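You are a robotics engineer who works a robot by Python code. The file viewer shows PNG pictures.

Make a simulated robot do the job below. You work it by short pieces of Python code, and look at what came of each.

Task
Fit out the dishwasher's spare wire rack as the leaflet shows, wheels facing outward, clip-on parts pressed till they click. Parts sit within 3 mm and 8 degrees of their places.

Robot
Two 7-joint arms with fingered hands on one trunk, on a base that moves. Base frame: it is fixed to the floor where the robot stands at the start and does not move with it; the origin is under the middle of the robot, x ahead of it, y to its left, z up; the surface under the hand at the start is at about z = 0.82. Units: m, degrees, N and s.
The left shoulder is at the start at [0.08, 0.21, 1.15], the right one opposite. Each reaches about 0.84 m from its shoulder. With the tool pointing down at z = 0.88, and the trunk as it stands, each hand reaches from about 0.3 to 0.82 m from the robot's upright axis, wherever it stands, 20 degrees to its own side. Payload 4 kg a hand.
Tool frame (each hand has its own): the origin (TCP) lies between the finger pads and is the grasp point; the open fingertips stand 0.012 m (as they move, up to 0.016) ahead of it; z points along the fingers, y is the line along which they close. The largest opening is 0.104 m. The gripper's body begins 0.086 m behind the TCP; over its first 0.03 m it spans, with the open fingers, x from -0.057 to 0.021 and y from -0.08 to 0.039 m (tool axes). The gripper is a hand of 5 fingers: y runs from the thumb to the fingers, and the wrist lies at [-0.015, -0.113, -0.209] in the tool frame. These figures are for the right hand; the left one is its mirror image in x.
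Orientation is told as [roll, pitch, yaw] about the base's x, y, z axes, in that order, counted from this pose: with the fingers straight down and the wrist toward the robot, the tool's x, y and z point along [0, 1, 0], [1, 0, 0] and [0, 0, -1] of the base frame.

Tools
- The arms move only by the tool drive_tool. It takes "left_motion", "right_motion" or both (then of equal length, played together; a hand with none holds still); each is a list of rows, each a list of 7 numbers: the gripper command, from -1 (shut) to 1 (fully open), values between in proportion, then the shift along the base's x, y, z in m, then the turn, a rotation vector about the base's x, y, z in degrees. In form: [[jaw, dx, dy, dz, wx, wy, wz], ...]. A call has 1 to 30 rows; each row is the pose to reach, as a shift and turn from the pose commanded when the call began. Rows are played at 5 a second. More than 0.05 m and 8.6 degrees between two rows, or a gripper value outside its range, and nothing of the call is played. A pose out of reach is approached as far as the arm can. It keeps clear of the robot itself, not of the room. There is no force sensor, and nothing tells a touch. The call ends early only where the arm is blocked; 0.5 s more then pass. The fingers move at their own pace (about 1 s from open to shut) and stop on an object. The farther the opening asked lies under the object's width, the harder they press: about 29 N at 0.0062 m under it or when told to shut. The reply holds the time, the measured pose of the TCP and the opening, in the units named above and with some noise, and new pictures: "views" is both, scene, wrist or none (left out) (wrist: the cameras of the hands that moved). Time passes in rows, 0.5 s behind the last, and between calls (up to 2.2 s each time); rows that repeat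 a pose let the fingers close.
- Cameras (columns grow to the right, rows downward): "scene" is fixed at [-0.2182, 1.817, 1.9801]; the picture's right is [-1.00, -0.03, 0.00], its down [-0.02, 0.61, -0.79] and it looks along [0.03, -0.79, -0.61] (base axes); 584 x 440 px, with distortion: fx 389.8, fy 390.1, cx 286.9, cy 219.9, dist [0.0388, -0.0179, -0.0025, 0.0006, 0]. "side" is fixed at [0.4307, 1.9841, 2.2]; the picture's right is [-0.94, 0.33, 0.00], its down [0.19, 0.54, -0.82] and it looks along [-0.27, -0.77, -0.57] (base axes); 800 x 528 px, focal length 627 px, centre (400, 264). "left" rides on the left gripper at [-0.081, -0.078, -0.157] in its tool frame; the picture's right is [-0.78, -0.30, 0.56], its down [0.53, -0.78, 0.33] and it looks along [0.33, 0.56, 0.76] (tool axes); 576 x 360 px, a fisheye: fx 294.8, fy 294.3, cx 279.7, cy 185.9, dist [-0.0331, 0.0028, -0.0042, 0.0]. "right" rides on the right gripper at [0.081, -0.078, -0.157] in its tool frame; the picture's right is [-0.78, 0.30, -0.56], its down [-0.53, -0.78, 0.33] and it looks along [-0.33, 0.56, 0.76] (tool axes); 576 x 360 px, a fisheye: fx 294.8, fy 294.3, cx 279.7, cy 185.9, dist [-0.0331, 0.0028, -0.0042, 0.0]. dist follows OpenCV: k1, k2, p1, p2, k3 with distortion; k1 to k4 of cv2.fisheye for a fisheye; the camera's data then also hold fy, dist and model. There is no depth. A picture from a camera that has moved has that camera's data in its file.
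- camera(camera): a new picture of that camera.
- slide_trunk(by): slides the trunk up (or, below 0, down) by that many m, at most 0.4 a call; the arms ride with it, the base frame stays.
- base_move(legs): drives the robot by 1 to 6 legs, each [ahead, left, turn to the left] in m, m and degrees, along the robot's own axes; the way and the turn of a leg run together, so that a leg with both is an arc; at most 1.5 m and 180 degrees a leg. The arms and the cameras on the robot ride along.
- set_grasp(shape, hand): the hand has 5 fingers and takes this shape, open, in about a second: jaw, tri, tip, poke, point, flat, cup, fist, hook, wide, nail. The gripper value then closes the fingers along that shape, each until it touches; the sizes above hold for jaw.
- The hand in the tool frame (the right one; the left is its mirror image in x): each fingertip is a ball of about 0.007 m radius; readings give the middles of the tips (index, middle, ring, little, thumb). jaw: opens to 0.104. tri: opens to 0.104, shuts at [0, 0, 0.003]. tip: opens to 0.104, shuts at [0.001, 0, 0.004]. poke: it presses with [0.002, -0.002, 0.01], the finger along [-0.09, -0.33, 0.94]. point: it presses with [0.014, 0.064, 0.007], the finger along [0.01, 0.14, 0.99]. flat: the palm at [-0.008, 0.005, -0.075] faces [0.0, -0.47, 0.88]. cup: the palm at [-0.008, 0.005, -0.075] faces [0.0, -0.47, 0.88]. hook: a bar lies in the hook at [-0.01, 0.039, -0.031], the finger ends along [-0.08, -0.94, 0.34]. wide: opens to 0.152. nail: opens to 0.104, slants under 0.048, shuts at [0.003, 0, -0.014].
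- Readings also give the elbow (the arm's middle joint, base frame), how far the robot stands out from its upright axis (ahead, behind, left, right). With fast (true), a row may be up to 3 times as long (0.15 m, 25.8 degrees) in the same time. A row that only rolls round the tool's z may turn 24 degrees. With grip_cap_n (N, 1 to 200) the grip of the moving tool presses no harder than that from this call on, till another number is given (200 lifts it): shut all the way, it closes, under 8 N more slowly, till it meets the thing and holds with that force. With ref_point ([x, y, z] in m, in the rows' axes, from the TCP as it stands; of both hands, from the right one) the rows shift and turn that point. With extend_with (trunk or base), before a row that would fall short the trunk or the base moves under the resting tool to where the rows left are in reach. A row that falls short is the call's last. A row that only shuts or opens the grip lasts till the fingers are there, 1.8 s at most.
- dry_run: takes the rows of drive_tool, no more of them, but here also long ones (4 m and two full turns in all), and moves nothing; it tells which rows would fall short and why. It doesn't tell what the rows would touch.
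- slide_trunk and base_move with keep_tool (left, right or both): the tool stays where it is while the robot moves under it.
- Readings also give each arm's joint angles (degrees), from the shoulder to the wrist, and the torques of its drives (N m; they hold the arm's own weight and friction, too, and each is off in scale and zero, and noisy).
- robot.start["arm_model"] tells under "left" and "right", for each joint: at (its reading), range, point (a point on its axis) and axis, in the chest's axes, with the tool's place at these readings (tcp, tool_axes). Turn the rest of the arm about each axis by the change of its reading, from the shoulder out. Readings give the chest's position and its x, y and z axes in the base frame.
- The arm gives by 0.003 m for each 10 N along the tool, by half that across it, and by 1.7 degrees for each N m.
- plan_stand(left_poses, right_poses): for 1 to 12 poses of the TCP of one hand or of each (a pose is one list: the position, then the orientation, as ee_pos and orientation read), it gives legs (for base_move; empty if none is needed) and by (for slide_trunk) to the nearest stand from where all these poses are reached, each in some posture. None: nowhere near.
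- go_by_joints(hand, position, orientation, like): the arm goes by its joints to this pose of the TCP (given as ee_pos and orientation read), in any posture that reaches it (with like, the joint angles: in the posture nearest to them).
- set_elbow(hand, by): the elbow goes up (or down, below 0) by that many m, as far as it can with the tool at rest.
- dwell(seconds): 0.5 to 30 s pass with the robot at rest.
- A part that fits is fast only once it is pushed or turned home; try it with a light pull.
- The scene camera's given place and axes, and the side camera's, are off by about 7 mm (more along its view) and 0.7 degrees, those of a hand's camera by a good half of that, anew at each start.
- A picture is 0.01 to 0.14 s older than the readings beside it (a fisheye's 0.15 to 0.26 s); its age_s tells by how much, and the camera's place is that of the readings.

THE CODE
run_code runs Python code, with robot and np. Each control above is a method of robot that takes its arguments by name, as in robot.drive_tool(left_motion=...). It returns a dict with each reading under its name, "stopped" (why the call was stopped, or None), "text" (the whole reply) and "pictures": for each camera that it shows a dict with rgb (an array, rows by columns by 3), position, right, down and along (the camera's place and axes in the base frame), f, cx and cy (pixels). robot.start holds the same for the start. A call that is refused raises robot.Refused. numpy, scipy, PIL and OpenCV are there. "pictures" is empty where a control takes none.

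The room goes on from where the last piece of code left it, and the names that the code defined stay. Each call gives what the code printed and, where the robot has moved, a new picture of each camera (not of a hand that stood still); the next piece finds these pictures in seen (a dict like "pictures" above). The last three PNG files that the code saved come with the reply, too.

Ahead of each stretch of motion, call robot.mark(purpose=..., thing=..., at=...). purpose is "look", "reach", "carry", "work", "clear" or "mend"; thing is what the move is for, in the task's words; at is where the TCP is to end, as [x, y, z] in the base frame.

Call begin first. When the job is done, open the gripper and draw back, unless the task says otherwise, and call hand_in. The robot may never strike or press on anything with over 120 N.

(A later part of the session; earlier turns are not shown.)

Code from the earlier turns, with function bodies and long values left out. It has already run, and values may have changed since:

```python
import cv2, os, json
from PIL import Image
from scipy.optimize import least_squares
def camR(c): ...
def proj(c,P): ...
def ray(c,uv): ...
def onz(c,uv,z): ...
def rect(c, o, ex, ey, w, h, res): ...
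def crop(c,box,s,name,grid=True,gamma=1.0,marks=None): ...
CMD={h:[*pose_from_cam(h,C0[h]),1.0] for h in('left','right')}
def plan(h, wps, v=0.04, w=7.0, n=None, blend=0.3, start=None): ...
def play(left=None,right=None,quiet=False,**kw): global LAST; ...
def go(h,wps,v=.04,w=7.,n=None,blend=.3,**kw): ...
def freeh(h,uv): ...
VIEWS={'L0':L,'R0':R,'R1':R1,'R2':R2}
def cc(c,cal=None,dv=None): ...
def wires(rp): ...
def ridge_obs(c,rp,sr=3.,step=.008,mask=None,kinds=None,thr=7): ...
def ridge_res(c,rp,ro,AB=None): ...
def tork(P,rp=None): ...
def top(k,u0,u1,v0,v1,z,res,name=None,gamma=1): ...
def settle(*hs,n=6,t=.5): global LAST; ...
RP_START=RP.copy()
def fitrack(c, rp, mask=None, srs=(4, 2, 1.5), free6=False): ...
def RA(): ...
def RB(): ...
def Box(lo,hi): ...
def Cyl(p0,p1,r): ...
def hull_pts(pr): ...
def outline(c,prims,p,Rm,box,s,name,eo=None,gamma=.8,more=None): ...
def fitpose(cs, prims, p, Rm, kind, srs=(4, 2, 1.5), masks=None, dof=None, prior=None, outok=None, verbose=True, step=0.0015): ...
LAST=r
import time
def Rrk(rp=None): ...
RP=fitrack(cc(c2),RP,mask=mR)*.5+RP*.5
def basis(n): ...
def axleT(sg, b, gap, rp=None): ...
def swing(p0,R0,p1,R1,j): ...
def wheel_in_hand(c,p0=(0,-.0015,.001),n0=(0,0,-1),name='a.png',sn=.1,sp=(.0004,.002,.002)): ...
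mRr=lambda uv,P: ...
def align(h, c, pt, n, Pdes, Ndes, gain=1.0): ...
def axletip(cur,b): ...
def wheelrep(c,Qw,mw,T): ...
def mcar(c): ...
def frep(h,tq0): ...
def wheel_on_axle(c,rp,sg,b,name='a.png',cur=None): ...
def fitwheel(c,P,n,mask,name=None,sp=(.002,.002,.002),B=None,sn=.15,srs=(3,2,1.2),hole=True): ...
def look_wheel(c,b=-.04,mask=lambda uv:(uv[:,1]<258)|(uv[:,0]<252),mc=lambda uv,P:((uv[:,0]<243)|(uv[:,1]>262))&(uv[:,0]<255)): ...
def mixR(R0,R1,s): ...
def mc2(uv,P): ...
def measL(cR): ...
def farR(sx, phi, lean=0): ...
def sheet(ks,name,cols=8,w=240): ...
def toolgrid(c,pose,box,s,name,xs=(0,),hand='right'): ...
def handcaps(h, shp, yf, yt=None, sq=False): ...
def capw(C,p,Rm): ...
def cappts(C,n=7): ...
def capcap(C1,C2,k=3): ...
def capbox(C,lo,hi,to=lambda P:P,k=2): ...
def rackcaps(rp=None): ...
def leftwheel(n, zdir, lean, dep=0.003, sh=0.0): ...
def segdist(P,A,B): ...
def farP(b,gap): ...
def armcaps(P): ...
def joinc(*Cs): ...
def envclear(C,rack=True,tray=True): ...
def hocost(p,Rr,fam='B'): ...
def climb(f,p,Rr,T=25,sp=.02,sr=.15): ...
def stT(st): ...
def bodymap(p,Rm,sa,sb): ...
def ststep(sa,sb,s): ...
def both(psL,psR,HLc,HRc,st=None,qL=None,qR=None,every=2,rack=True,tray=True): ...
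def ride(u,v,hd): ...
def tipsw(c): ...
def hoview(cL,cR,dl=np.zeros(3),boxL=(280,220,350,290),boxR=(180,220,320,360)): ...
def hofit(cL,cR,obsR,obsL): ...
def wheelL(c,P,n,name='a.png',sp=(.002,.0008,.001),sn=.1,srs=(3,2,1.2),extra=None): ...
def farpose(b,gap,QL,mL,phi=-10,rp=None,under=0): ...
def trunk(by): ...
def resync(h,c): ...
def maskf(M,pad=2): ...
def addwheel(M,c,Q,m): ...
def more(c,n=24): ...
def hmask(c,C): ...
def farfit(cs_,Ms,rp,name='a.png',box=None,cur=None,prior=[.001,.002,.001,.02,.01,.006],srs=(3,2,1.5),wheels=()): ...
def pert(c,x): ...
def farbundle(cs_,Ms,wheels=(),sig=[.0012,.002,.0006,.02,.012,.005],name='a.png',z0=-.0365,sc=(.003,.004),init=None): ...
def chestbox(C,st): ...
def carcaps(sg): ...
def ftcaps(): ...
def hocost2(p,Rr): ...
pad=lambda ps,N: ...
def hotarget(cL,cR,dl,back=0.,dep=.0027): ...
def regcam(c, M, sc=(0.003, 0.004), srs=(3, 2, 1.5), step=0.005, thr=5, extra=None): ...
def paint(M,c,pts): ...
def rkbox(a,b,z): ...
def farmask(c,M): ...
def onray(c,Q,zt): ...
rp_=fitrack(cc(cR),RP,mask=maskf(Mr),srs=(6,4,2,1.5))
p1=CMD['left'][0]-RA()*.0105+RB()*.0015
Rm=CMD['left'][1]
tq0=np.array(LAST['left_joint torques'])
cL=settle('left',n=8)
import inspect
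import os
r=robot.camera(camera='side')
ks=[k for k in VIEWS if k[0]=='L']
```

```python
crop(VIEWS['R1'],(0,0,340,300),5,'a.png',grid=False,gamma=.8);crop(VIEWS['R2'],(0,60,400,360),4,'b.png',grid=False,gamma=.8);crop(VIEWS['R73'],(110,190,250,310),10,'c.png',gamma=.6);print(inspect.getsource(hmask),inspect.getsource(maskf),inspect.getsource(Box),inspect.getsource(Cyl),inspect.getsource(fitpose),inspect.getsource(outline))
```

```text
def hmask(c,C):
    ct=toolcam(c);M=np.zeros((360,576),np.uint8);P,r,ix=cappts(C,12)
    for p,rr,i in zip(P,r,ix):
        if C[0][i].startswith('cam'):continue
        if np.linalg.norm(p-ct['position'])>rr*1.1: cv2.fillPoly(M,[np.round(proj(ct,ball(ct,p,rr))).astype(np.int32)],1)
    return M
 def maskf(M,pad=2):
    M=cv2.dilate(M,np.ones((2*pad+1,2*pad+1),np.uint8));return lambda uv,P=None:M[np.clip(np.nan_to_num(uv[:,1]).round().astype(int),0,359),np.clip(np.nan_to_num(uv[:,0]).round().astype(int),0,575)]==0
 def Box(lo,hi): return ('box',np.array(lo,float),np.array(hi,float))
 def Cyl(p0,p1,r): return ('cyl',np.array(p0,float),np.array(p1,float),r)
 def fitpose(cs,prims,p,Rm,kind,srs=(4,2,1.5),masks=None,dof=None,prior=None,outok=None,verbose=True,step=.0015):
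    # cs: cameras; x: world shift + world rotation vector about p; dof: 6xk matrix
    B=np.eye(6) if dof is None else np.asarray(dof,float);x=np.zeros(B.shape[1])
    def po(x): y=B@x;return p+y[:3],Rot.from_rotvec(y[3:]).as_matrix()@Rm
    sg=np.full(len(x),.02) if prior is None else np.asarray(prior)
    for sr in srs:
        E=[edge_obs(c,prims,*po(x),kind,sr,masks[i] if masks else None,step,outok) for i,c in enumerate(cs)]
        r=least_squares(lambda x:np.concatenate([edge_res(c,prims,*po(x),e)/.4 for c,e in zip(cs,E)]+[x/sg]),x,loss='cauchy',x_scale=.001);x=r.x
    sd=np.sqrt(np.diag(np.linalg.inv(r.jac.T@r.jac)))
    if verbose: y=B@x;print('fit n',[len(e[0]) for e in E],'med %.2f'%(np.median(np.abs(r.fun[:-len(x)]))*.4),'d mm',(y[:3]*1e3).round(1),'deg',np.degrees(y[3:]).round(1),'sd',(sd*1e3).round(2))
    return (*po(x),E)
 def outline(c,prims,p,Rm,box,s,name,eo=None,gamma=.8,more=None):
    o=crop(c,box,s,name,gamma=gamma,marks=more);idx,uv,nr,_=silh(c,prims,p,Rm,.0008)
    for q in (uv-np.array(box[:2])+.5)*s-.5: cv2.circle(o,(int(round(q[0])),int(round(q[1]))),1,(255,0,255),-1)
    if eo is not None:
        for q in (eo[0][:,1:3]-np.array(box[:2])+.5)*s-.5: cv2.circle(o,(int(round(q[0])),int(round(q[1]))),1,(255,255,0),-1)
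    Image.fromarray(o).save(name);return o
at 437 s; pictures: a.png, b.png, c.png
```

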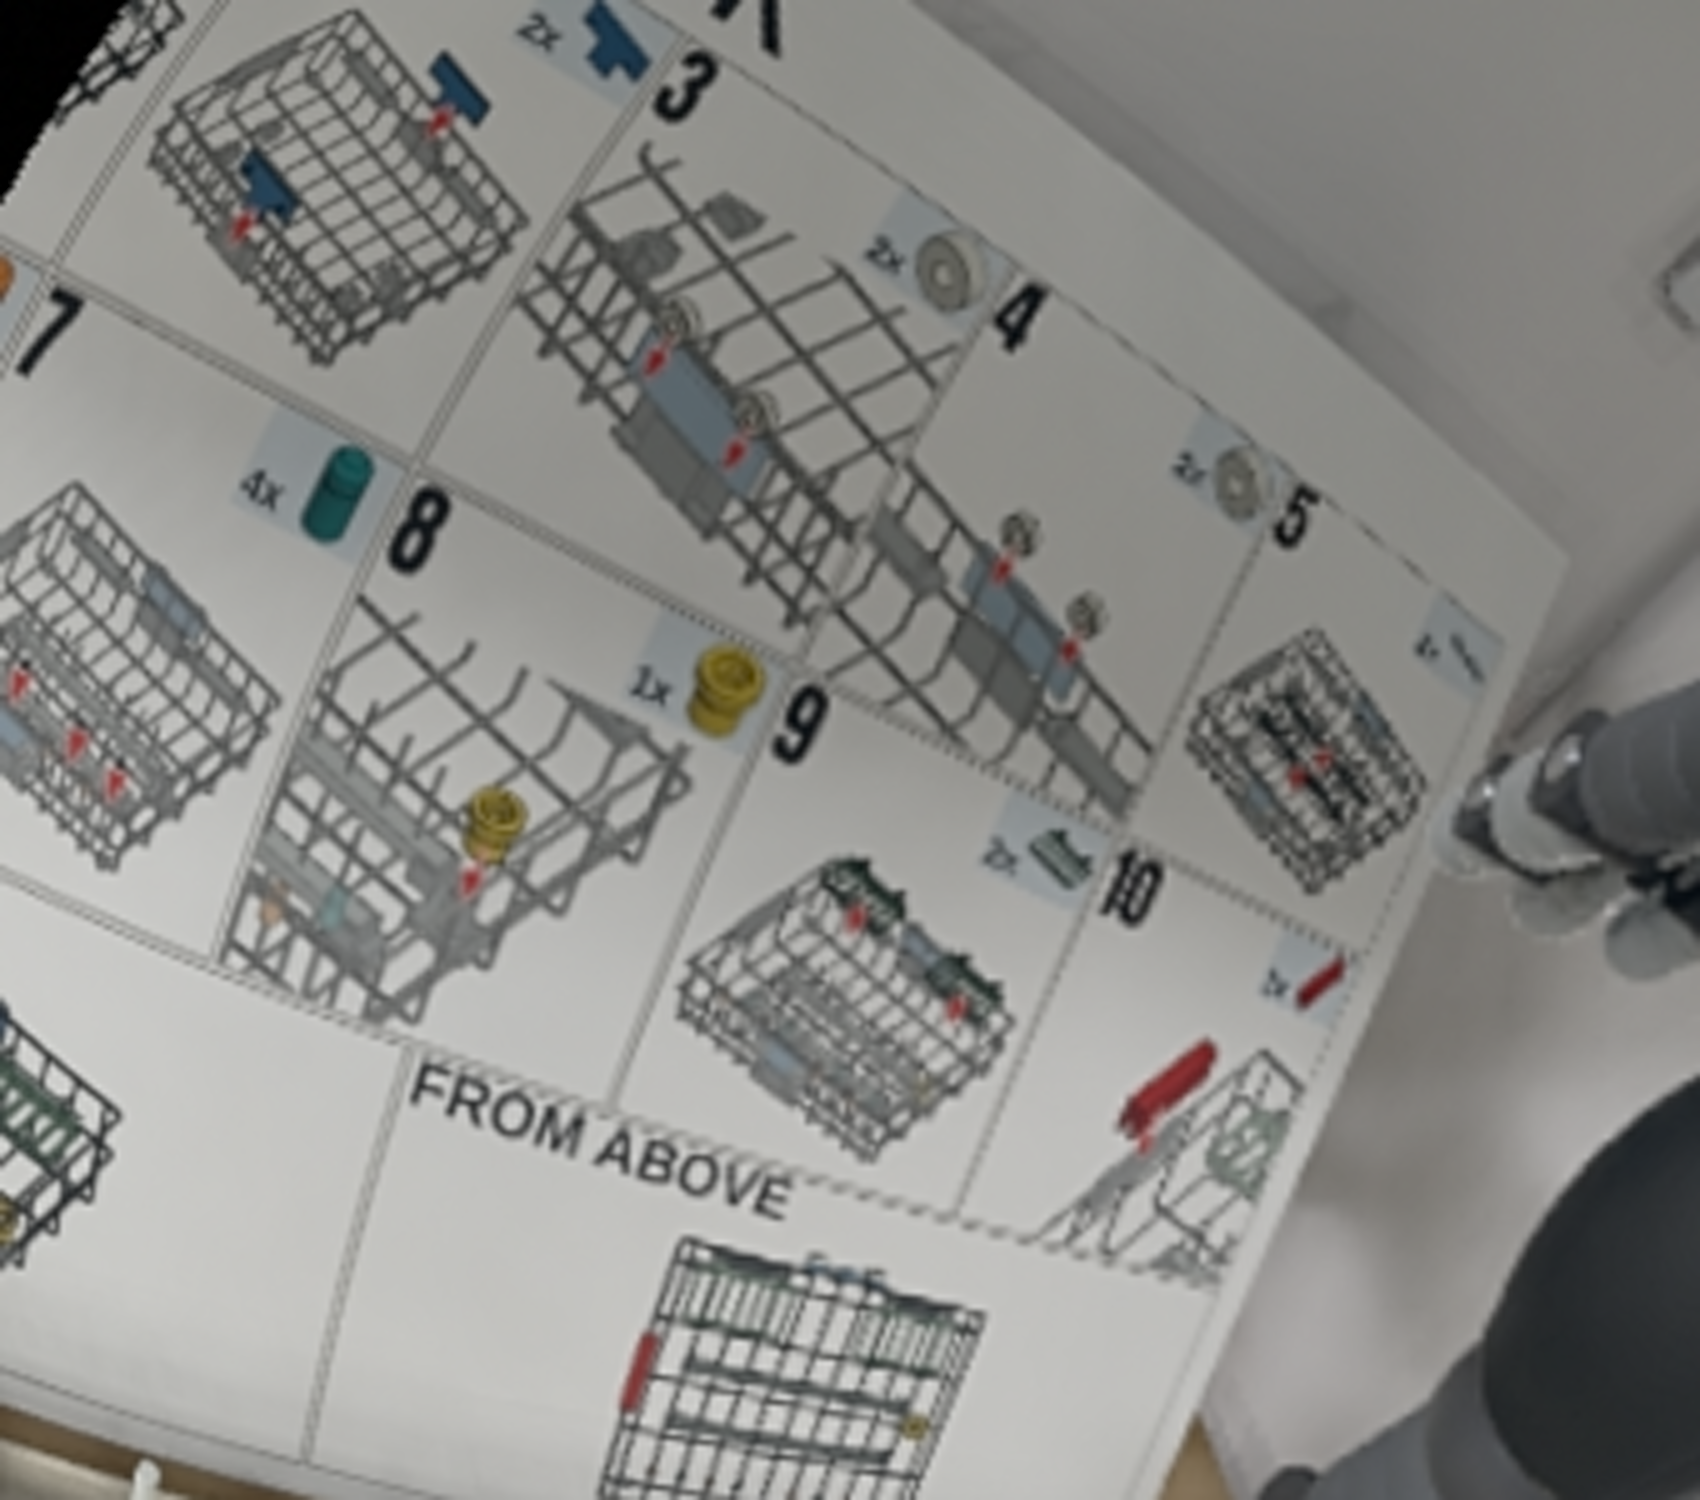

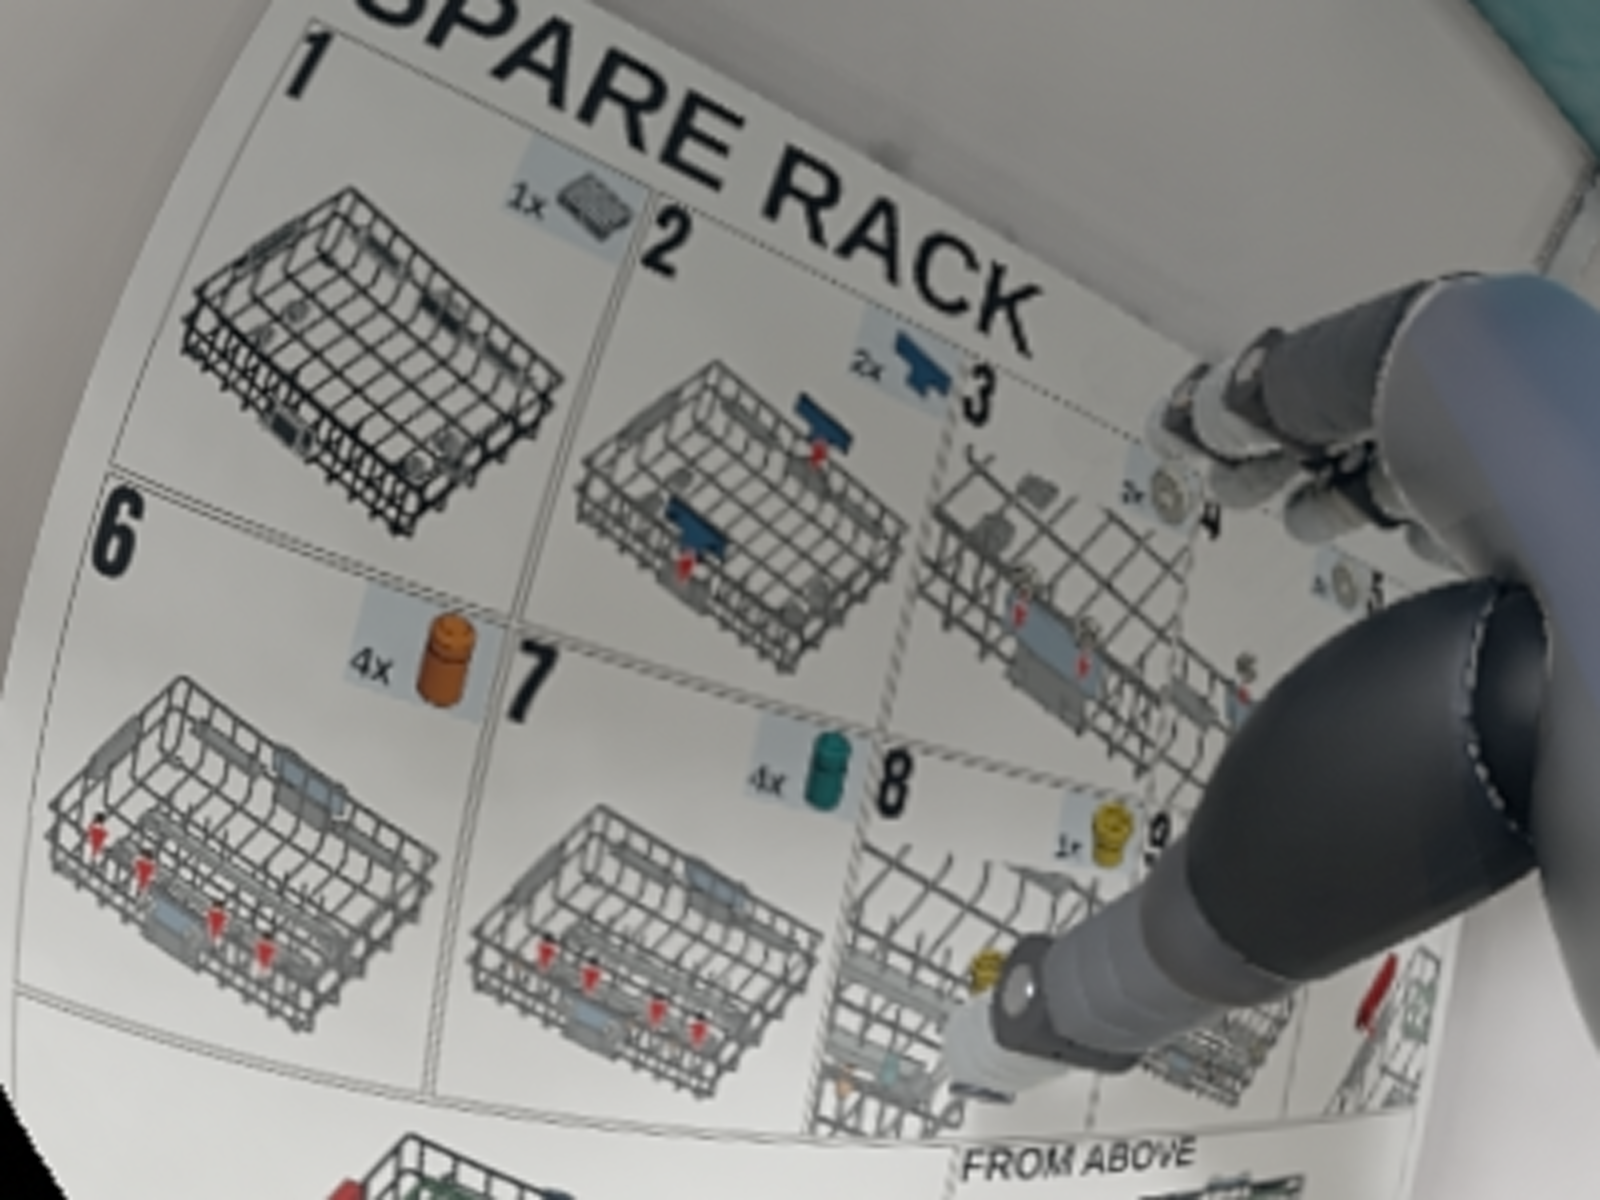

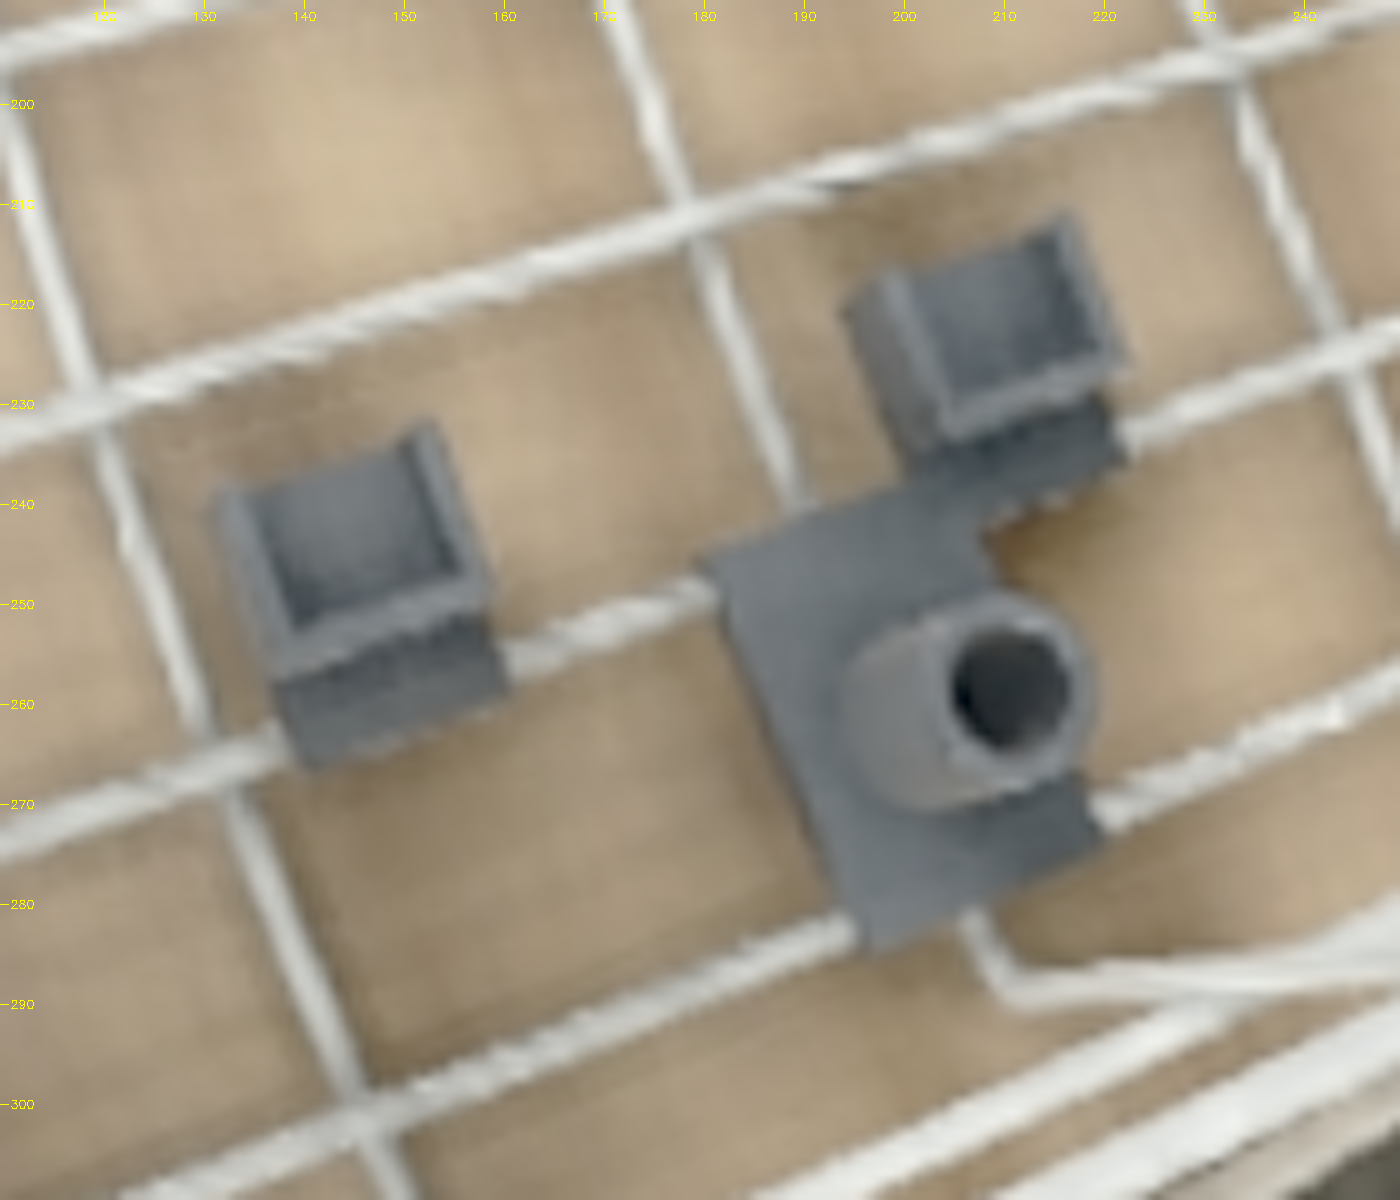

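```python
print(RP,RP_START)
RP0=RP.copy();RP0[:4]=0
def inrack(c,rp):
    o=dict(c);Rr=Rrk(rp);o['position']=tork(c['position'],rp);o['right'],o['down'],o['along']=camR(c)@Rr;return o
def refine0(c,srs=(2,1.5),mask=None,sc=(.004,.006)):
    c0=dict(c,piv=c['position']);x=np.zeros(6)
    for sr in srs:
        ro=ridge_obs(pert(c0,x),RP0,sr,.005,mask=mask,thr=5)
        def g(x): e=ridge_res(pert(c0,x),RP0,ro)/.4;return np.r_[np.sign(e)*np.sqrt(np.log1p(e*e)),x/np.r_[[sc[0]]*3+[sc[1]]*3]]
        x=least_squares(g,x,x_scale=.001).x
    print('  ref',len(ro),'med %.2f'%np.median(np.abs(ridge_res(pert(c0,x),RP0,ro))),(x[:3]*1e3).round(1),np.degrees(x[3:]).round(2));return pert(c0,x)
RC={}
for k,g in[('L1',RP_START),('L2',RP_START),('L3',RP_START),('L4',RP_START),('L5',RP_START),('L6',RP_START),('R73',RP),('R82',RP),('R88',RP),('R89',RP),('R91',RP),('L61',RP),('R81',RP),('L11',RP),('L9',RP),('L10',RP),('R77',RP),('R85',RP)]:
    try:
        print(k,end=' ');c=cc(k);rp=fitrack(c,g,srs=(7,5,3,2));RC[k]=refine0(inrack(c,rp))
    except Exception as e: print(e)
```

```text
[ 0.68006817  0.27523171  0.8288     -0.14500031  0.03998594  0.0749185  -0.00382502  0.17605886  0.21783481  0.10304608  0.05045677  0.00294022  0.00311019] [ 0.84130017  0.26565762  0.82865741 -0.10837049  0.03998594  0.0749185  -0.00382502  0.17605886  0.21783481  0.10304608  0.05045677  0.00294022  0.00311019]
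L1 fitrack n 715 med 0.12 uvz [0.8063 0.3564 0.8293] yaw -6.11 []
  ref 1171 med 0.11 [-0.   0.8  0.7] [-0.13  0.03 -0.02]
L2 fitrack n 565 med 0.20 uvz [0.8085 0.3592 0.8307] yaw -6.16 []
  ref 909 med 0.09 [0.9 3.1 2.3] [-0.58  0.2  -0.01]
L3 fitrack n 570 med 0.09 uvz [0.8069 0.3547 0.8285] yaw -6.20 []
  ref 921 med 0.08 [0.1 0.3 0.2] [-0.05  0.02 -0.  ]
L4 fitrack n 563 med 0.09 uvz [0.8067 0.3549 0.829 ] yaw -6.19 []
  ref 920 med 0.08 [0.2 0.2 0.2] [-0.04  0.04  0.  ]
L5 fitrack n 533 med 0.11 uvz [0.8082 0.3555 0.8291] yaw -6.24 []
  ref 861 med 0.10 [-0.1  0.5 -0.1] [-0.11 -0.02 -0.01]
L6 fitrack n 526 med 0.11 uvz [0.8053 0.3544 0.8289] yaw -6.41 []
  ref 853 med 0.11 [-0.1  0.1 -0.2] [-0.03 -0.04  0.  ]
R73 fitrack n 463 med 0.13 uvz [0.6452 0.3467 0.8292] yaw -9.57 []
  ref 737 med 0.12 [-0.4 -0.7 -0.8] [ 0.15 -0.05 -0.02]
R82 fitrack n 734 med 0.12 uvz [0.6588 0.3466 0.829 ] yaw -10.03 []
  ref 1210 med 0.11 [ 0.2 -0.6 -0.2] [0.1  0.02 0.02]
R88 fitrack n 741 med 0.12 uvz [0.6514 0.3464 0.8291] yaw -8.98 []
  ref 1206 med 0.11 [ 0.2 -0.8 -0.3] [0.12 0.   0.04]
R89 fitrack n 718 med 0.14 uvz [0.6524 0.3464 0.83  ] yaw -8.97 []
  ref 1179 med 0.11 [ 0.3 -0.5  0.9] [0.05 0.14 0.03]
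R91 fitrack n 711 med 0.13 uvz [0.6463 0.3471 0.8287] yaw -8.31 []
  ref 1161 med 0.12 [ 0.1 -0.5 -0.2] [ 0.09 -0.    0.02]
L61 fitrack n 497 med 0.12 uvz [0.6619 0.3458 0.8284] yaw -9.65 []
  ref 809 med 0.10 [ 0.6 -1.1  0.2] [0.11 0.07 0.09]
R81 fitrack n 408 med 0.14 uvz [0.6614 0.3469 0.8298] yaw -9.66 []
  ref 643 med 0.12 [ 0.4 -0.1  1.1] [-0.07  0.07  0.02]
L11 fitrack n 307 med 0.12 uvz [0.6588 0.3443 0.8284] yaw -9.97 []
  ref 481 med 0.09 [ 0.3 -0.8 -0.2] [0.14 0.05 0.02]
L9 fitrack n 425 med 0.14 uvz [0.6501 0.3476 0.8293] yaw -9.83 []
  ref 654 med 0.10 [-0.8  0.3 -0.8] [-0.07 -0.23  0.05]
L10 fitrack n 423 med 0.12 uvz [0.6479 0.3477 0.8291] yaw -9.91 []
  ref 657 med 0.10 [-0.5 -0.1 -0.5] [ 0.   -0.16  0.04]
R77 fitrack n 306 med 0.17 uvz [0.6453 0.3468 0.8314] yaw -9.59 []
  ref 493 med 0.17 [ 1.  -0.3  1. ] [-0.06  0.03  0.04]
R85 fitrack n 480 med 0.18 uvz [0.6507 0.346  0.8296] yaw -8.95 []
  ref 785 med 0.16 [0.7 0.5 1.1] [-0.13  0.12  0.01]
at 437 s; pictures: none, as the robot has not moved
```

```python
from scipy.ndimage import gaussian_filter, binary_dilation
import scipy.sparse as spm
def hit_box(o,d,lo,hi):
    with np.errstate(divide='ignore',invalid='ignore'):
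        t1=(lo-o)/d;t2=(hi-o)/d
    tn=np.minimum(t1,t2);ax=tn.argmax(1);t=tn.max(1);ok=(t<=np.maximum(t1,t2).min(1))&(t>0)
    return np.where(ok,t,np.inf),ax*2+(d[np.arange(len(d)),ax]<0)
def hit_cyl(o,d,p0,p1,r,ri=0.,r1=None,nb=6):
    # tube or cone (r at p0, r1 at p1); faces: 0,1 ends, 2 inside, 3.. side bins
    L=np.linalg.norm(p1-p0);a=(p1-p0)/L;oo=o-p0;oa=oo@a;da=d@a;op=oo-oa*a;dp=d-da[:,None]*a;k=0 if r1 is None else (r1-r)/L
    T=np.full(len(d),np.inf);Fc=np.zeros(len(d),int);dd=(dp*dp).sum(1);od=dp@op
    def upd(t,ok,f):
        m=ok&(t>0)&(t<T);T[m]=t[m];Fc[m]=f[m] if isinstance(f,np.ndarray) else f
    with np.errstate(divide='ignore',invalid='ignore'):
        r0=r+k*oa;A_=dd-(k*da)**2;B_=od-r0*k*da;C_=op@op-r0*r0;D=B_*B_-A_*C_;t=(-B_-np.sqrt(np.maximum(D,0)))/A_;s=oa+t*da
        e1=np.cross(a,op);e1/=np.linalg.norm(e1)+1e-12;x=((dp@e1)*t)/np.maximum(r+k*s,1e-5)
        upd(t,(D>0)&(s>=0)&(s<=L),3+np.clip(np.nan_to_num((x+1)/2*nb),0,nb-1).astype(int))
        for f,s0,rr in((0,0,r),(1,L,r+k*L)):
            t=(s0-oa)/da;q=op@op+2*t*od+t*t*dd;upd(t,(q<=rr*rr)&(q>=ri*ri),f)
        if ri>0:
            D=od*od-dd*(op@op-ri*ri);t=(-od+np.sqrt(np.maximum(D,0)))/dd;s=oa+t*da;upd(t,(D>0)&(s>=0)&(s<=L),2)
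    return T,Fc
def cast(o,d,objs):
    # objs: (group, prims, p, R); returns labels (0 = background)
    T=np.full(len(d),np.inf);Lb=np.zeros(len(d),int)
    for g,prs,p,Rm in objs:
        o2=Rm.T@(o-p);d2=d@Rm
        for pr in prs:
            ctr=(pr[1]+pr[2])/2-o2;rad=np.linalg.norm(pr[2]-pr[1])/2+(0 if pr[0]=='box' else max(pr[3],pr[5] if len(pr)>5 and pr[5] else 0));ds=np.linalg.norm(ctr)
            ix=np.where(d2@ctr>=np.sqrt(max(ds*ds-rad*rad,0))-1e-9)[0] if ds>rad else np.arange(len(d))
            if len(ix)==0:continue
            t,f=hit_box(o2,d2[ix],np.minimum(pr[1],pr[2]),np.maximum(pr[1],pr[2])) if pr[0]=='box' else hit_cyl(o2,d2[ix],*pr[1:])
            if g<0:f=f*0
            m=t<T[ix];T[ix[m]]=t[m];Lb[ix[m]]=(abs(g)*20+f[m]+(0 if pr[0]=='box' or g<0 else 6))
    return Lb,T
class Patch:
    # a piece of a picture, compared with a flat-shaded rendering (each face its own fitted colour)
    def __init__(s,c,objs,box=None,static=[],mask=None,band=3,SS=4,sig=.62,deg=2,pad=6):
        s.c=c;s.SS=SS;s.sig=sig;s.deg=deg
        if box is None:
            uv=np.vstack([proj(c,h@Rm.T+p) for g,prs,p,Rm in objs for pr in prs for h in hull_pts(pr)]);box=[int(max(uv[:,0].min()-pad,0)),int(max(uv[:,1].min()-pad,0)),int(min(uv[:,0].max()+pad+1,c['rgb'].shape[1])),int(min(uv[:,1].max()+pad+1,c['rgb'].shape[0]))]
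        s.box=box;s.h,s.w=box[3]-box[1],box[2]-box[0];yy,xx=np.mgrid[0:s.h*SS,0:s.w*SS];jr=np.random.default_rng(0)
        s.d=ray(c,np.stack([box[0]-.5+(xx+jr.random(xx.shape))/SS,box[1]-.5+(yy+jr.random(xx.shape))/SS],-1).reshape(-1,2));s.pix=((yy//SS)*s.w+xx//SS).ravel()
        s.Ls,s.Ts=cast(c['position'],s.d,static);s.im=np.asarray(c['rgb'],float)[box[1]:box[3],box[0]:box[2]];s.im=s.im*120/np.mean(c['rgb'])
        Y,X=np.mgrid[0:s.h,0:s.w];s.free=np.ones((s.h,s.w),bool) if mask is None else mask(np.stack([X+box[0],Y+box[1]],-1).reshape(-1,2).astype(float),None).reshape(s.h,s.w)
        s.X,s.Y=X/s.w*2-1,Y/s.h*2-1;s.band=band;s.sel(objs)
    def sel(s,objs):
        L,T=cast(s.c['position'],s.d,objs);cov=np.bincount(s.pix,(L>0),s.h*s.w).reshape(s.h,s.w)>0
        s.m=binary_dilation(cov,iterations=s.band)&s.free;s.act=np.where(binary_dilation(s.m,iterations=2).ravel()[s.pix])[0]
        # colours vary slowly over the patch: hat functions on a coarse grid
        cell=s.__dict__.get('cell',14);gx=np.linspace(-1,1,max(2,int(s.w/cell)+1));gy=np.linspace(-1,1,max(2,int(s.h/cell)+1))
        H=[np.maximum(1-abs(s.X[s.m]-x)/(gx[1]-gx[0]),0)*np.maximum(1-abs(s.Y[s.m]-y)/(gy[1]-gy[0]),0) for x in gx for y in gy];s.H=np.array([h for h in H if h.sum()>.3]).T if s.m.any() else np.zeros((0,0))
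    def res(s,objs,show=False):
        if s.m.sum()<10:return np.zeros(0)
        L,T=cast(s.c['position'],s.d[s.act],objs);L=np.where(s.Ts[s.act]<T,s.Ls[s.act],L);u,inv=np.unique(L,return_inverse=True)
        C=np.bincount(inv*s.h*s.w+s.pix[s.act],minlength=len(u)*s.h*s.w).reshape(len(u),s.h,s.w)/s.SS**2;C=gaussian_filter(C,(0,s.sig,s.sig),mode='nearest')[:,s.m].T
        A=np.hstack([C,C[:,:1]*s.H*.5,(1-C[:,:1])*s.H*.1]) if u[0]==0 else C;y=s.im[s.m];mu=y.mean(0)
        co=np.linalg.solve(A.T@A+.02*np.eye(A.shape[1]),A.T@(y-mu));e=A@co+mu-y
        if show: o=s.im.copy()*.3;o[s.m]=A@co+mu;return o
        return e.ravel()
def pfit(ps,f,x0,h,prior=None,it=6,sc=8.,pr=True):
    # f(x,i): objects seen in patch i
    x=np.array(x0,float);h=np.broadcast_to(h,x.shape).astype(float);x00=x.copy();pv=np.broadcast_to(h*30 if prior is None else prior,x.shape)
    R=lambda x:np.concatenate([p.res(f(x,i)) for i,p in enumerate(ps)])
    rho=lambda e,x:np.log1p((e/sc)**2).sum()/6+(((x-x00)/pv)**2).sum()
    for k in range(it):
        if k%2==0:
            for i,p in enumerate(ps):p.sel(f(x,i))
        e=R(x);J=np.array([(R(x+h*d)-R(x-h*d))/(2*h[j]) for j,d in enumerate(np.eye(len(x)))]).T;w=1/(1+(e/sc)**2)/sc**2/6
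        Hh=J.T@(J*w[:,None])+np.diag(1/pv**2);dx=-np.linalg.solve(Hh,J.T@(w*e)+(x-x00)/pv**2);c0=rho(e,x)
        cs=[(rho(R(x+dx*a),x+dx*a),a) for a in(.4,1,2,3.5)];cb,a=min(cs)
        if cb>=c0:break
        x=x+dx*a
        if np.abs(dx*a/h).max()<.1:break
    if pr: print('pfit it',k,'rms %.1f'%np.sqrt(np.mean(e**2)),'x',np.round(x,2).tolist(),'sd',np.sqrt(np.diag(np.linalg.inv(Hh))).round(2).tolist())
    return x
def pshow(ps,f,x,name,H=300,gamma=.65,maxw=1900):
    rows=[];cur=[]
    for i,p in enumerate(ps):
        if p.m.sum()<10:continue
        k=min(H/p.h,maxw/p.w);t=np.vstack([cv2.resize(a.astype(np.float32),(int(p.w*k),int(p.h*k)),interpolation=cv2.INTER_CUBIC) for a in(p.im,p.res(f(x,i),True))]);t=np.pad(t,((0,2*H-len(t)),(0,4),(0,0)))
        t=np.ascontiguousarray((255*(np.clip(t,0,255)/255)**gamma).astype(np.uint8));cv2.putText(t,p.c.get('name',''),(3,14),0,.5,(255,255,0),1)
        if cur and sum(a.shape[1] for a in cur)+t.shape[1]>maxw+4:rows.append(np.hstack(cur));cur=[]
        cur.append(t)
    rows.append(np.hstack(cur));W=max(r.shape[1] for r in rows);Image.fromarray(np.vstack([np.pad(r,((0,0),(0,W-r.shape[1]),(0,0))) for r in rows])).save(name)
I3=np.eye(3);O3=np.zeros(3)
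def rackobj(rp=None,near=None):
    rp=RP0 if rp is None else rp
    prs=[]
    for w in wires(rp):
        a,b=np.array(w[1],float),np.array(w[2],float);n=max(int(np.linalg.norm(b-a)/.05),1)
        prs+=[Cyl(a+(b-a)*i/n,a+(b-a)*(i+1)/n,.003 if w[0]=='top' else .002) for i in range(n)]
    return (-9,prs,rp[:3],Rrk(rp))
c=RC['R73']
for uv in[(132,239),(152,232),(158.5,251),(138,257),(198.5,217),(216,211),(222,227),(204,234)]: print((onz(c,uv,.018)*1e3).round(1),end=' ')
print()
for uv in[(141,266.5),(160.5,259),(179.5,245.5),(196.5,285),(220,273.5)]: print((onz(c,uv,.004)*1e3).round(1),end=' ')
o=[]
for k in['R73','L3','R91','L61','L9','R82']:
    c=RC[k];o.append(np.hstack([rect(c,np.array([.06,b+.04,.012]),np.array([0,-1,0]),np.array([-1,0,0]),.08,.13,.0003) for b in(.15,-.16)]))
Image.fromarray((255*(np.clip(np.vstack([np.hstack(o[:3]),np.hstack(o[3:])]),0,255)/255)**.6).astype(np.uint8)).save('a.png')
```

```text
[ -51.7 -135.6   18. ] [ -28.7 -135.1   18. ] [ -29.4 -155.6   18. ] [ -52.3 -154.5   18. ] [  27.4 -135.4   18. ] [  50.4 -135.1   18. ] [  49.8 -154.5   18. ] [  26. -155.   18.] 
[ -50.8 -163.8    4. ] [ -27.3 -163.4    4. ] [  -1.  -156.8    4. ] [  -0.7 -203.7    4. ] [  31.1 -202.6    4. ]
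at 437 s; pictures: a.png
```

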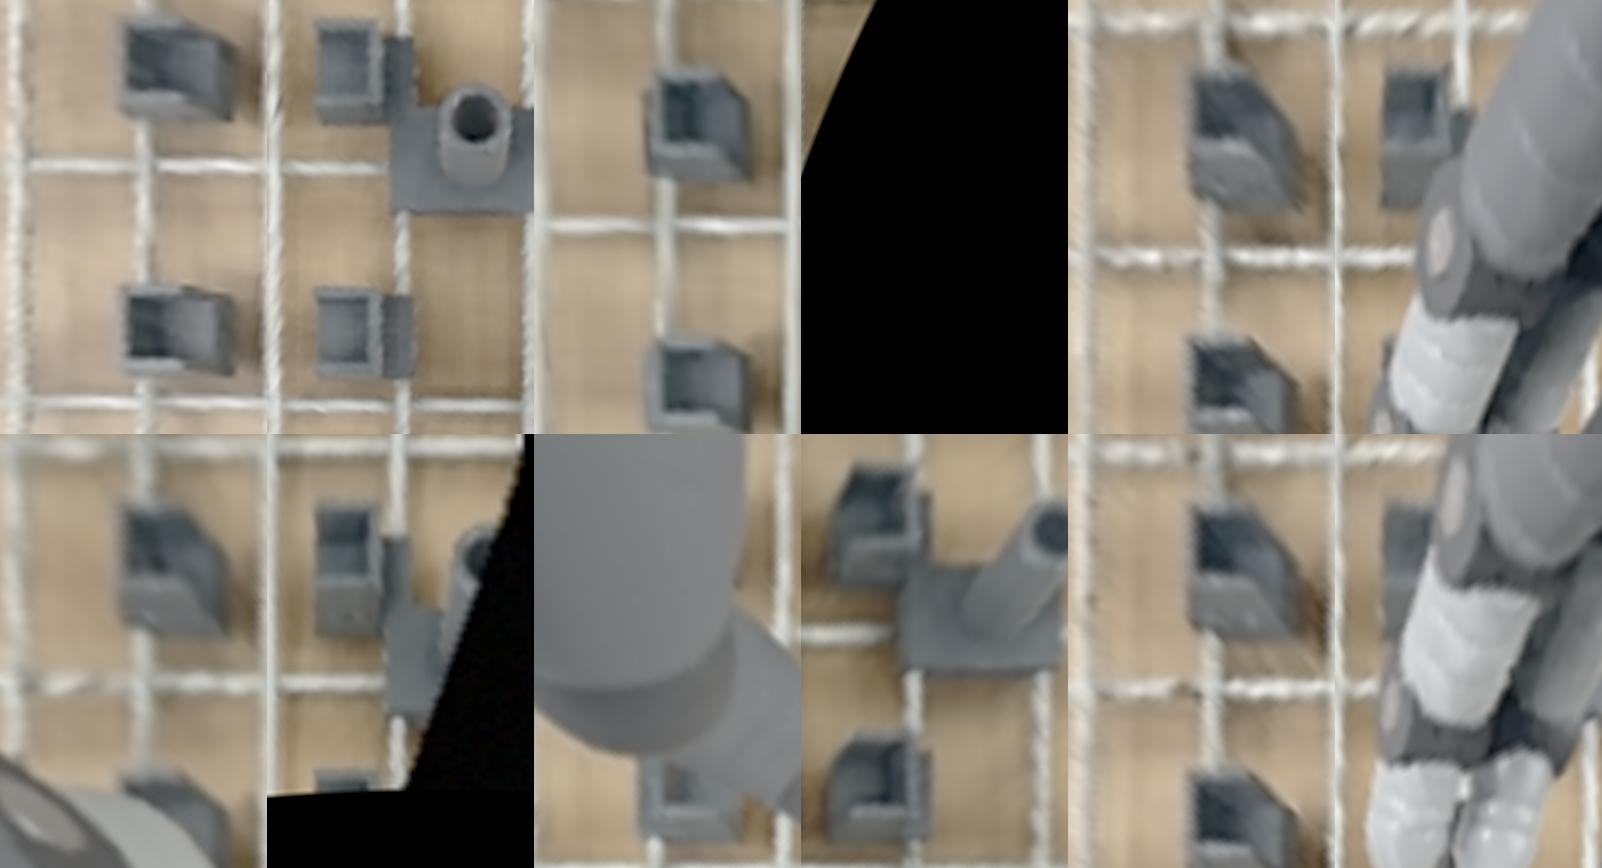

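```python
def clipprims(x):
    a1,a2,ho,hi,b0,b1,b2,b3,z0,z1,z2=np.array(x[:11])*1e-3;P=[]
    for a in(a1,a2):
        for s in(1,-1):
            P.append([Box([a-ho,s*b0,z0],[a+ho,s*b3,z1]),Box([a-ho,s*b0,z1],[a-hi,s*b2,z2]),Box([a+hi,s*b0,z1],[a+ho,s*b2,z2]),Box([a-hi,s*b1,z1],[a+hi,s*b2,z2])])
    return P
def postprims(x):
    pa,pb,ro,ri,zt,ha,hb,z0,z1=np.array(x)*1e-3
    return [Box([pa-ha,pb-hb,z0],[pa+ha,pb+hb,z1]),('cyl',np.array([pa,pb,z1]),np.array([pa,pb,zt]),ro,ri)]
x0=[-39,38,11.5,8.5,134,151,154,163,0,4,18, 15,-180,10,6,35,16,23,0,4]
def fcl(x,i):
    P=clipprims(x);sd=sides[i]
    if sd>0: return [(1,P[0][:1]+P[2][:1],O3,I3),(2,P[0][1:]+P[2][1:],O3,I3)]
    return [(1,P[1][:1]+P[3][:1],O3,I3),(2,P[1][1:]+P[3][1:],O3,I3),(3,postprims(x[11:]),O3,I3)]
def handfree(c,m=4): return lambda uv,P=None: freeh(c['hand'],uv)>m
PS=[];sides=[]
for k,sd in[('R73',1),('R73',-1),('L3',1),('L4',1),('R91',1),('R82',1),('L61',-1),('L9',-1),('L1',-1),('L1',1),('L11',-1),('R81',-1)]:
    sides.append(sd);c=RC[k];PS.append(Patch(c,fcl(x0,len(PS)),static=[rackobj()],mask=handfree(c),band=2))
pshow(PS,fcl,x0,'a.png',H=260)
```

```text
at 437 s; pictures: a.png
```

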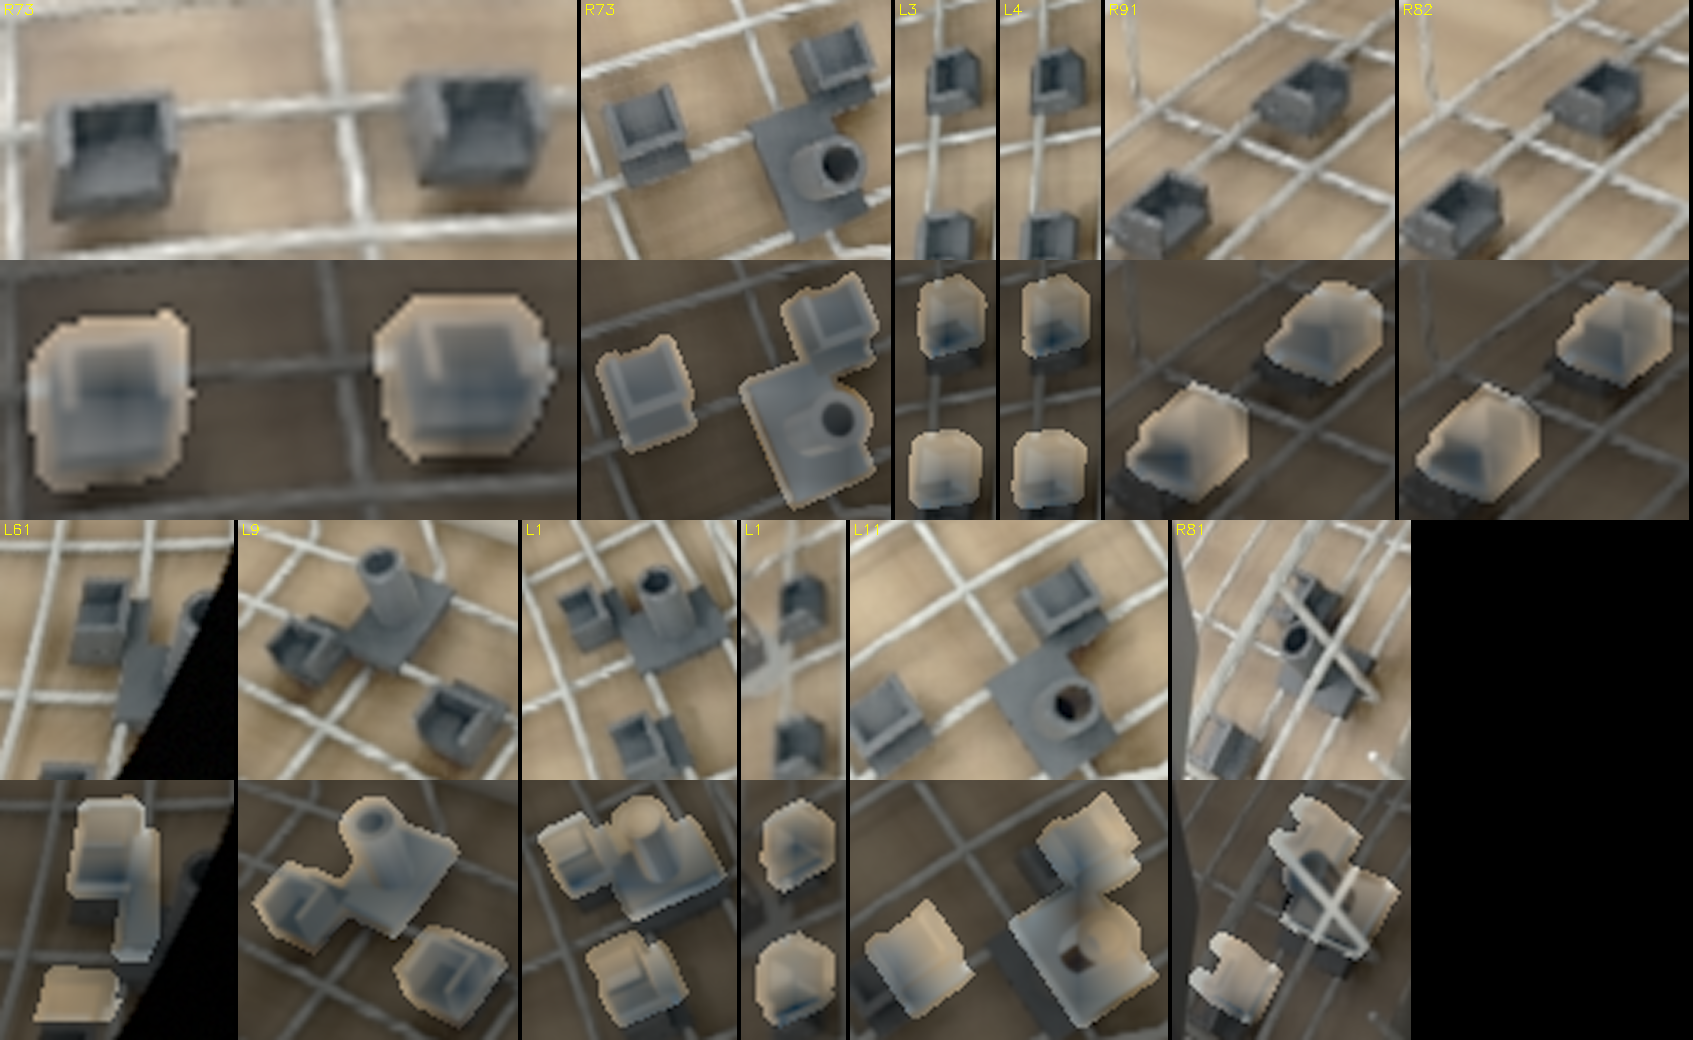

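```python
g=fitrack(cc('L61'),RP,srs=(7,5,3,2))
for k in['R73','L9','L10','R77','L8']:
    print(k,end=' ');c=cc(k);rp=fitrack(c,g,srs=(7,5,3,2));RC[k]=refine0(inrack(c,rp))
x0=[-55,23,11.5,8.5,134,151,154,163,0,4,18, 0,-180,10,6,35,16,23,0,4]
PS=[];sides=[]
for k,sd in[('R73',1),('R73',-1),('L3',1),('L4',1),('R91',1),('R82',1),('L61',-1),('L9',-1),('L1',-1),('L11',-1)]:
    sides.append(sd);c=RC[k];PS.append(Patch(c,fcl(x0,len(PS)),static=[rackobj()],mask=handfree(c),band=2))
t=time.time();xc=pfit(PS,fcl,x0,.3,prior=5,it=8);print(time.time()-t)
pshow(PS,fcl,xc,'a.png',H=260)
```

```text
fitrack n 497 med 0.12 uvz [0.6619 0.3458 0.8284] yaw -9.65 []
R73 fitrack n 815 med 0.15 uvz [0.661  0.3458 0.8293] yaw -9.60 []
  ref 1299 med 0.14 [ 0.5 -0.8 -0.4] [0.14 0.07 0.03]
L9 fitrack n 702 med 0.12 uvz [0.6617 0.3468 0.829 ] yaw -9.88 []
  ref 1129 med 0.10 [-0.4  0.6 -0.7] [-0.1  -0.11 -0.01]
L10 fitrack n 700 med 0.11 uvz [0.6594 0.3469 0.829 ] yaw -9.93 []
  ref 1126 med 0.11 [-0.1  0.2 -0.3] [-0.04 -0.04 -0.  ]
R77 fitrack n 524 med 0.19 uvz [0.6612 0.347  0.8305] yaw -9.70 []
  ref 861 med 0.16 [1.2 0.6 1.4] [-0.15  0.19  0.01]
L8 fitrack n 722 med 0.11 uvz [0.6606 0.3462 0.8289] yaw -9.89 []
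  ref 1174 med 0.11 [-0.2  0.  -0.3] [-0.   -0.05  0.  ]
pfit it 5 rms 8.1 x [-54.62, 25.27, 12.86, 10.05, 134.27, 150.45, 153.2, 163.46, -3.48, 2.72, 13.65, 0.28, -181.61, 9.84, 6.67, 33.73, 15.9, 25.23, -2.82, 3.31] sd [0.04, 0.05, 0.04, 0.04, 0.06, 0.06, 0.07, 0.08, 0.15, 0.09, 0.06, 0.07, 0.04, 0.07, 0.05, 0.15, 0.08, 0.1, 0.36, 0.19]
83.11510753631592
at 437 s; pictures: a.png
```

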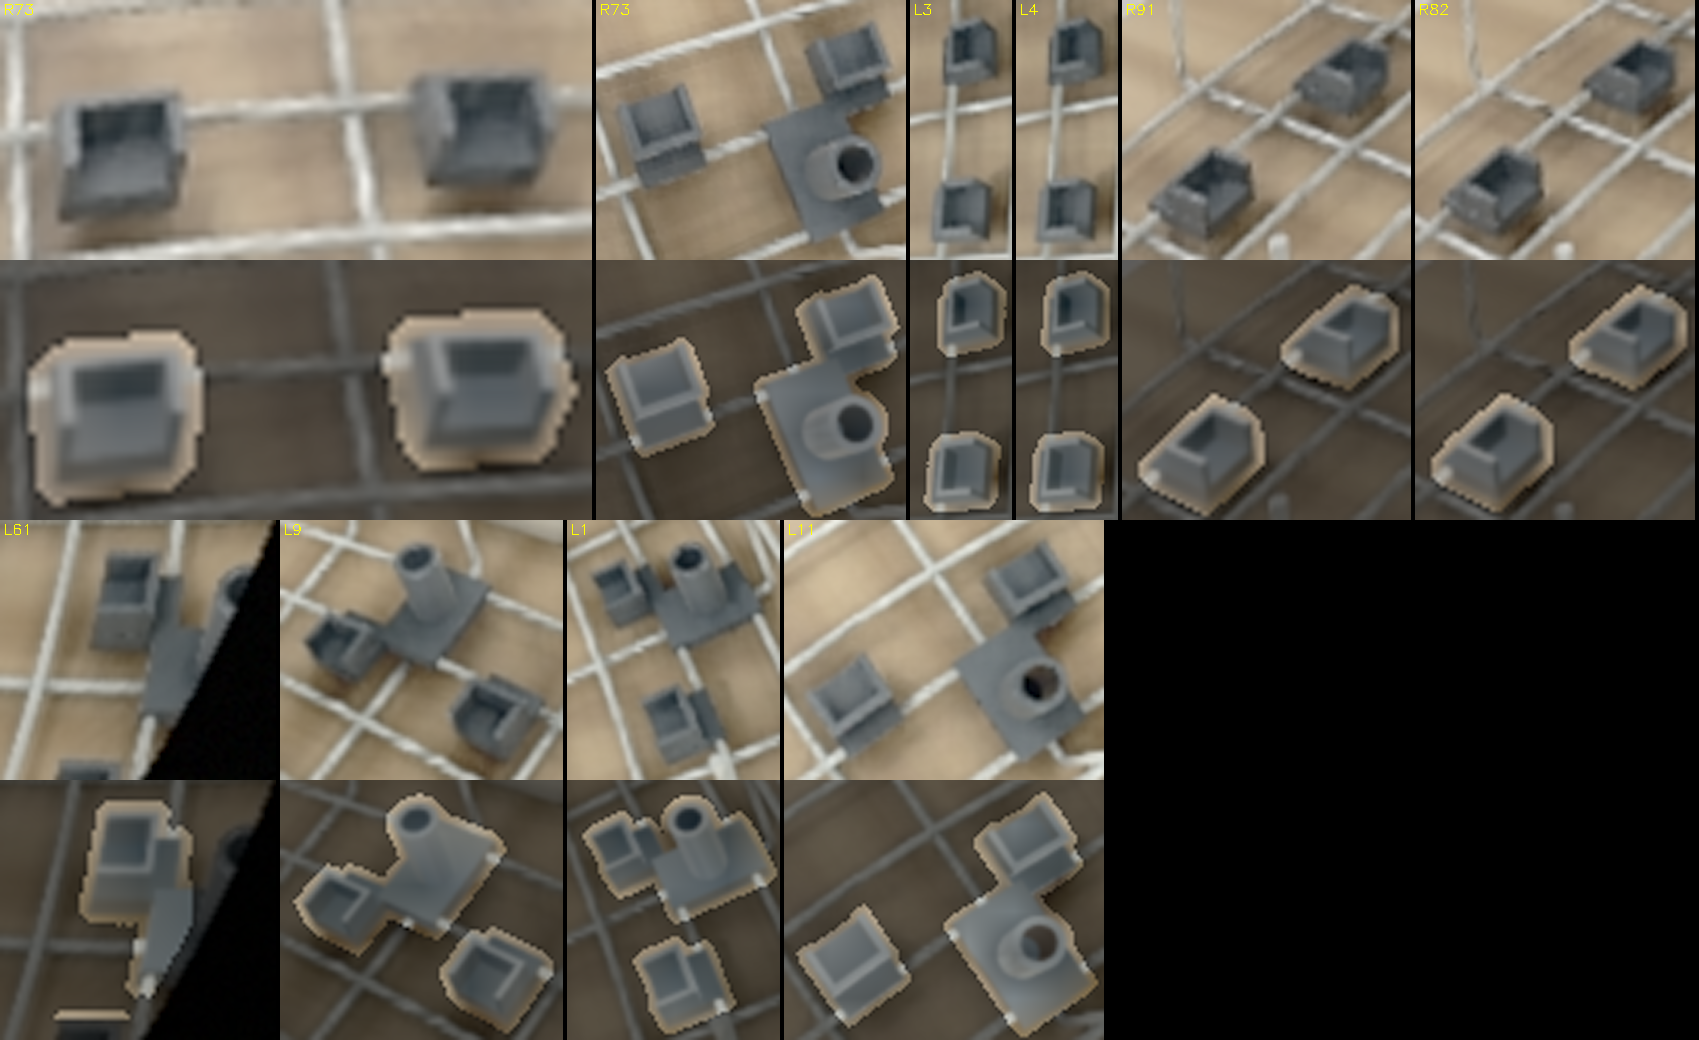

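```python
XC=xc.copy()
o=[]
for k in['R81','R0','R11','R25','R64','L0','L11','R74']:
    o.append(top(cc(k),.47,.83,.0,.14,.836,.0006,gamma=.7))
Image.fromarray(np.hstack(o)).save('a.png')
o=[]
for k in['R81','R0','R1','R3','R75','R74']:
    o.append(top(cc(k),.74,.86,-.32,.06,.836,.0005,gamma=.7))
Image.fromarray(np.vstack([np.hstack(o[:2]),np.hstack(o[2:4]),np.hstack(o[4:])])).save('b.png')
```

```text
at 437 s; pictures: a.png, b.png
```

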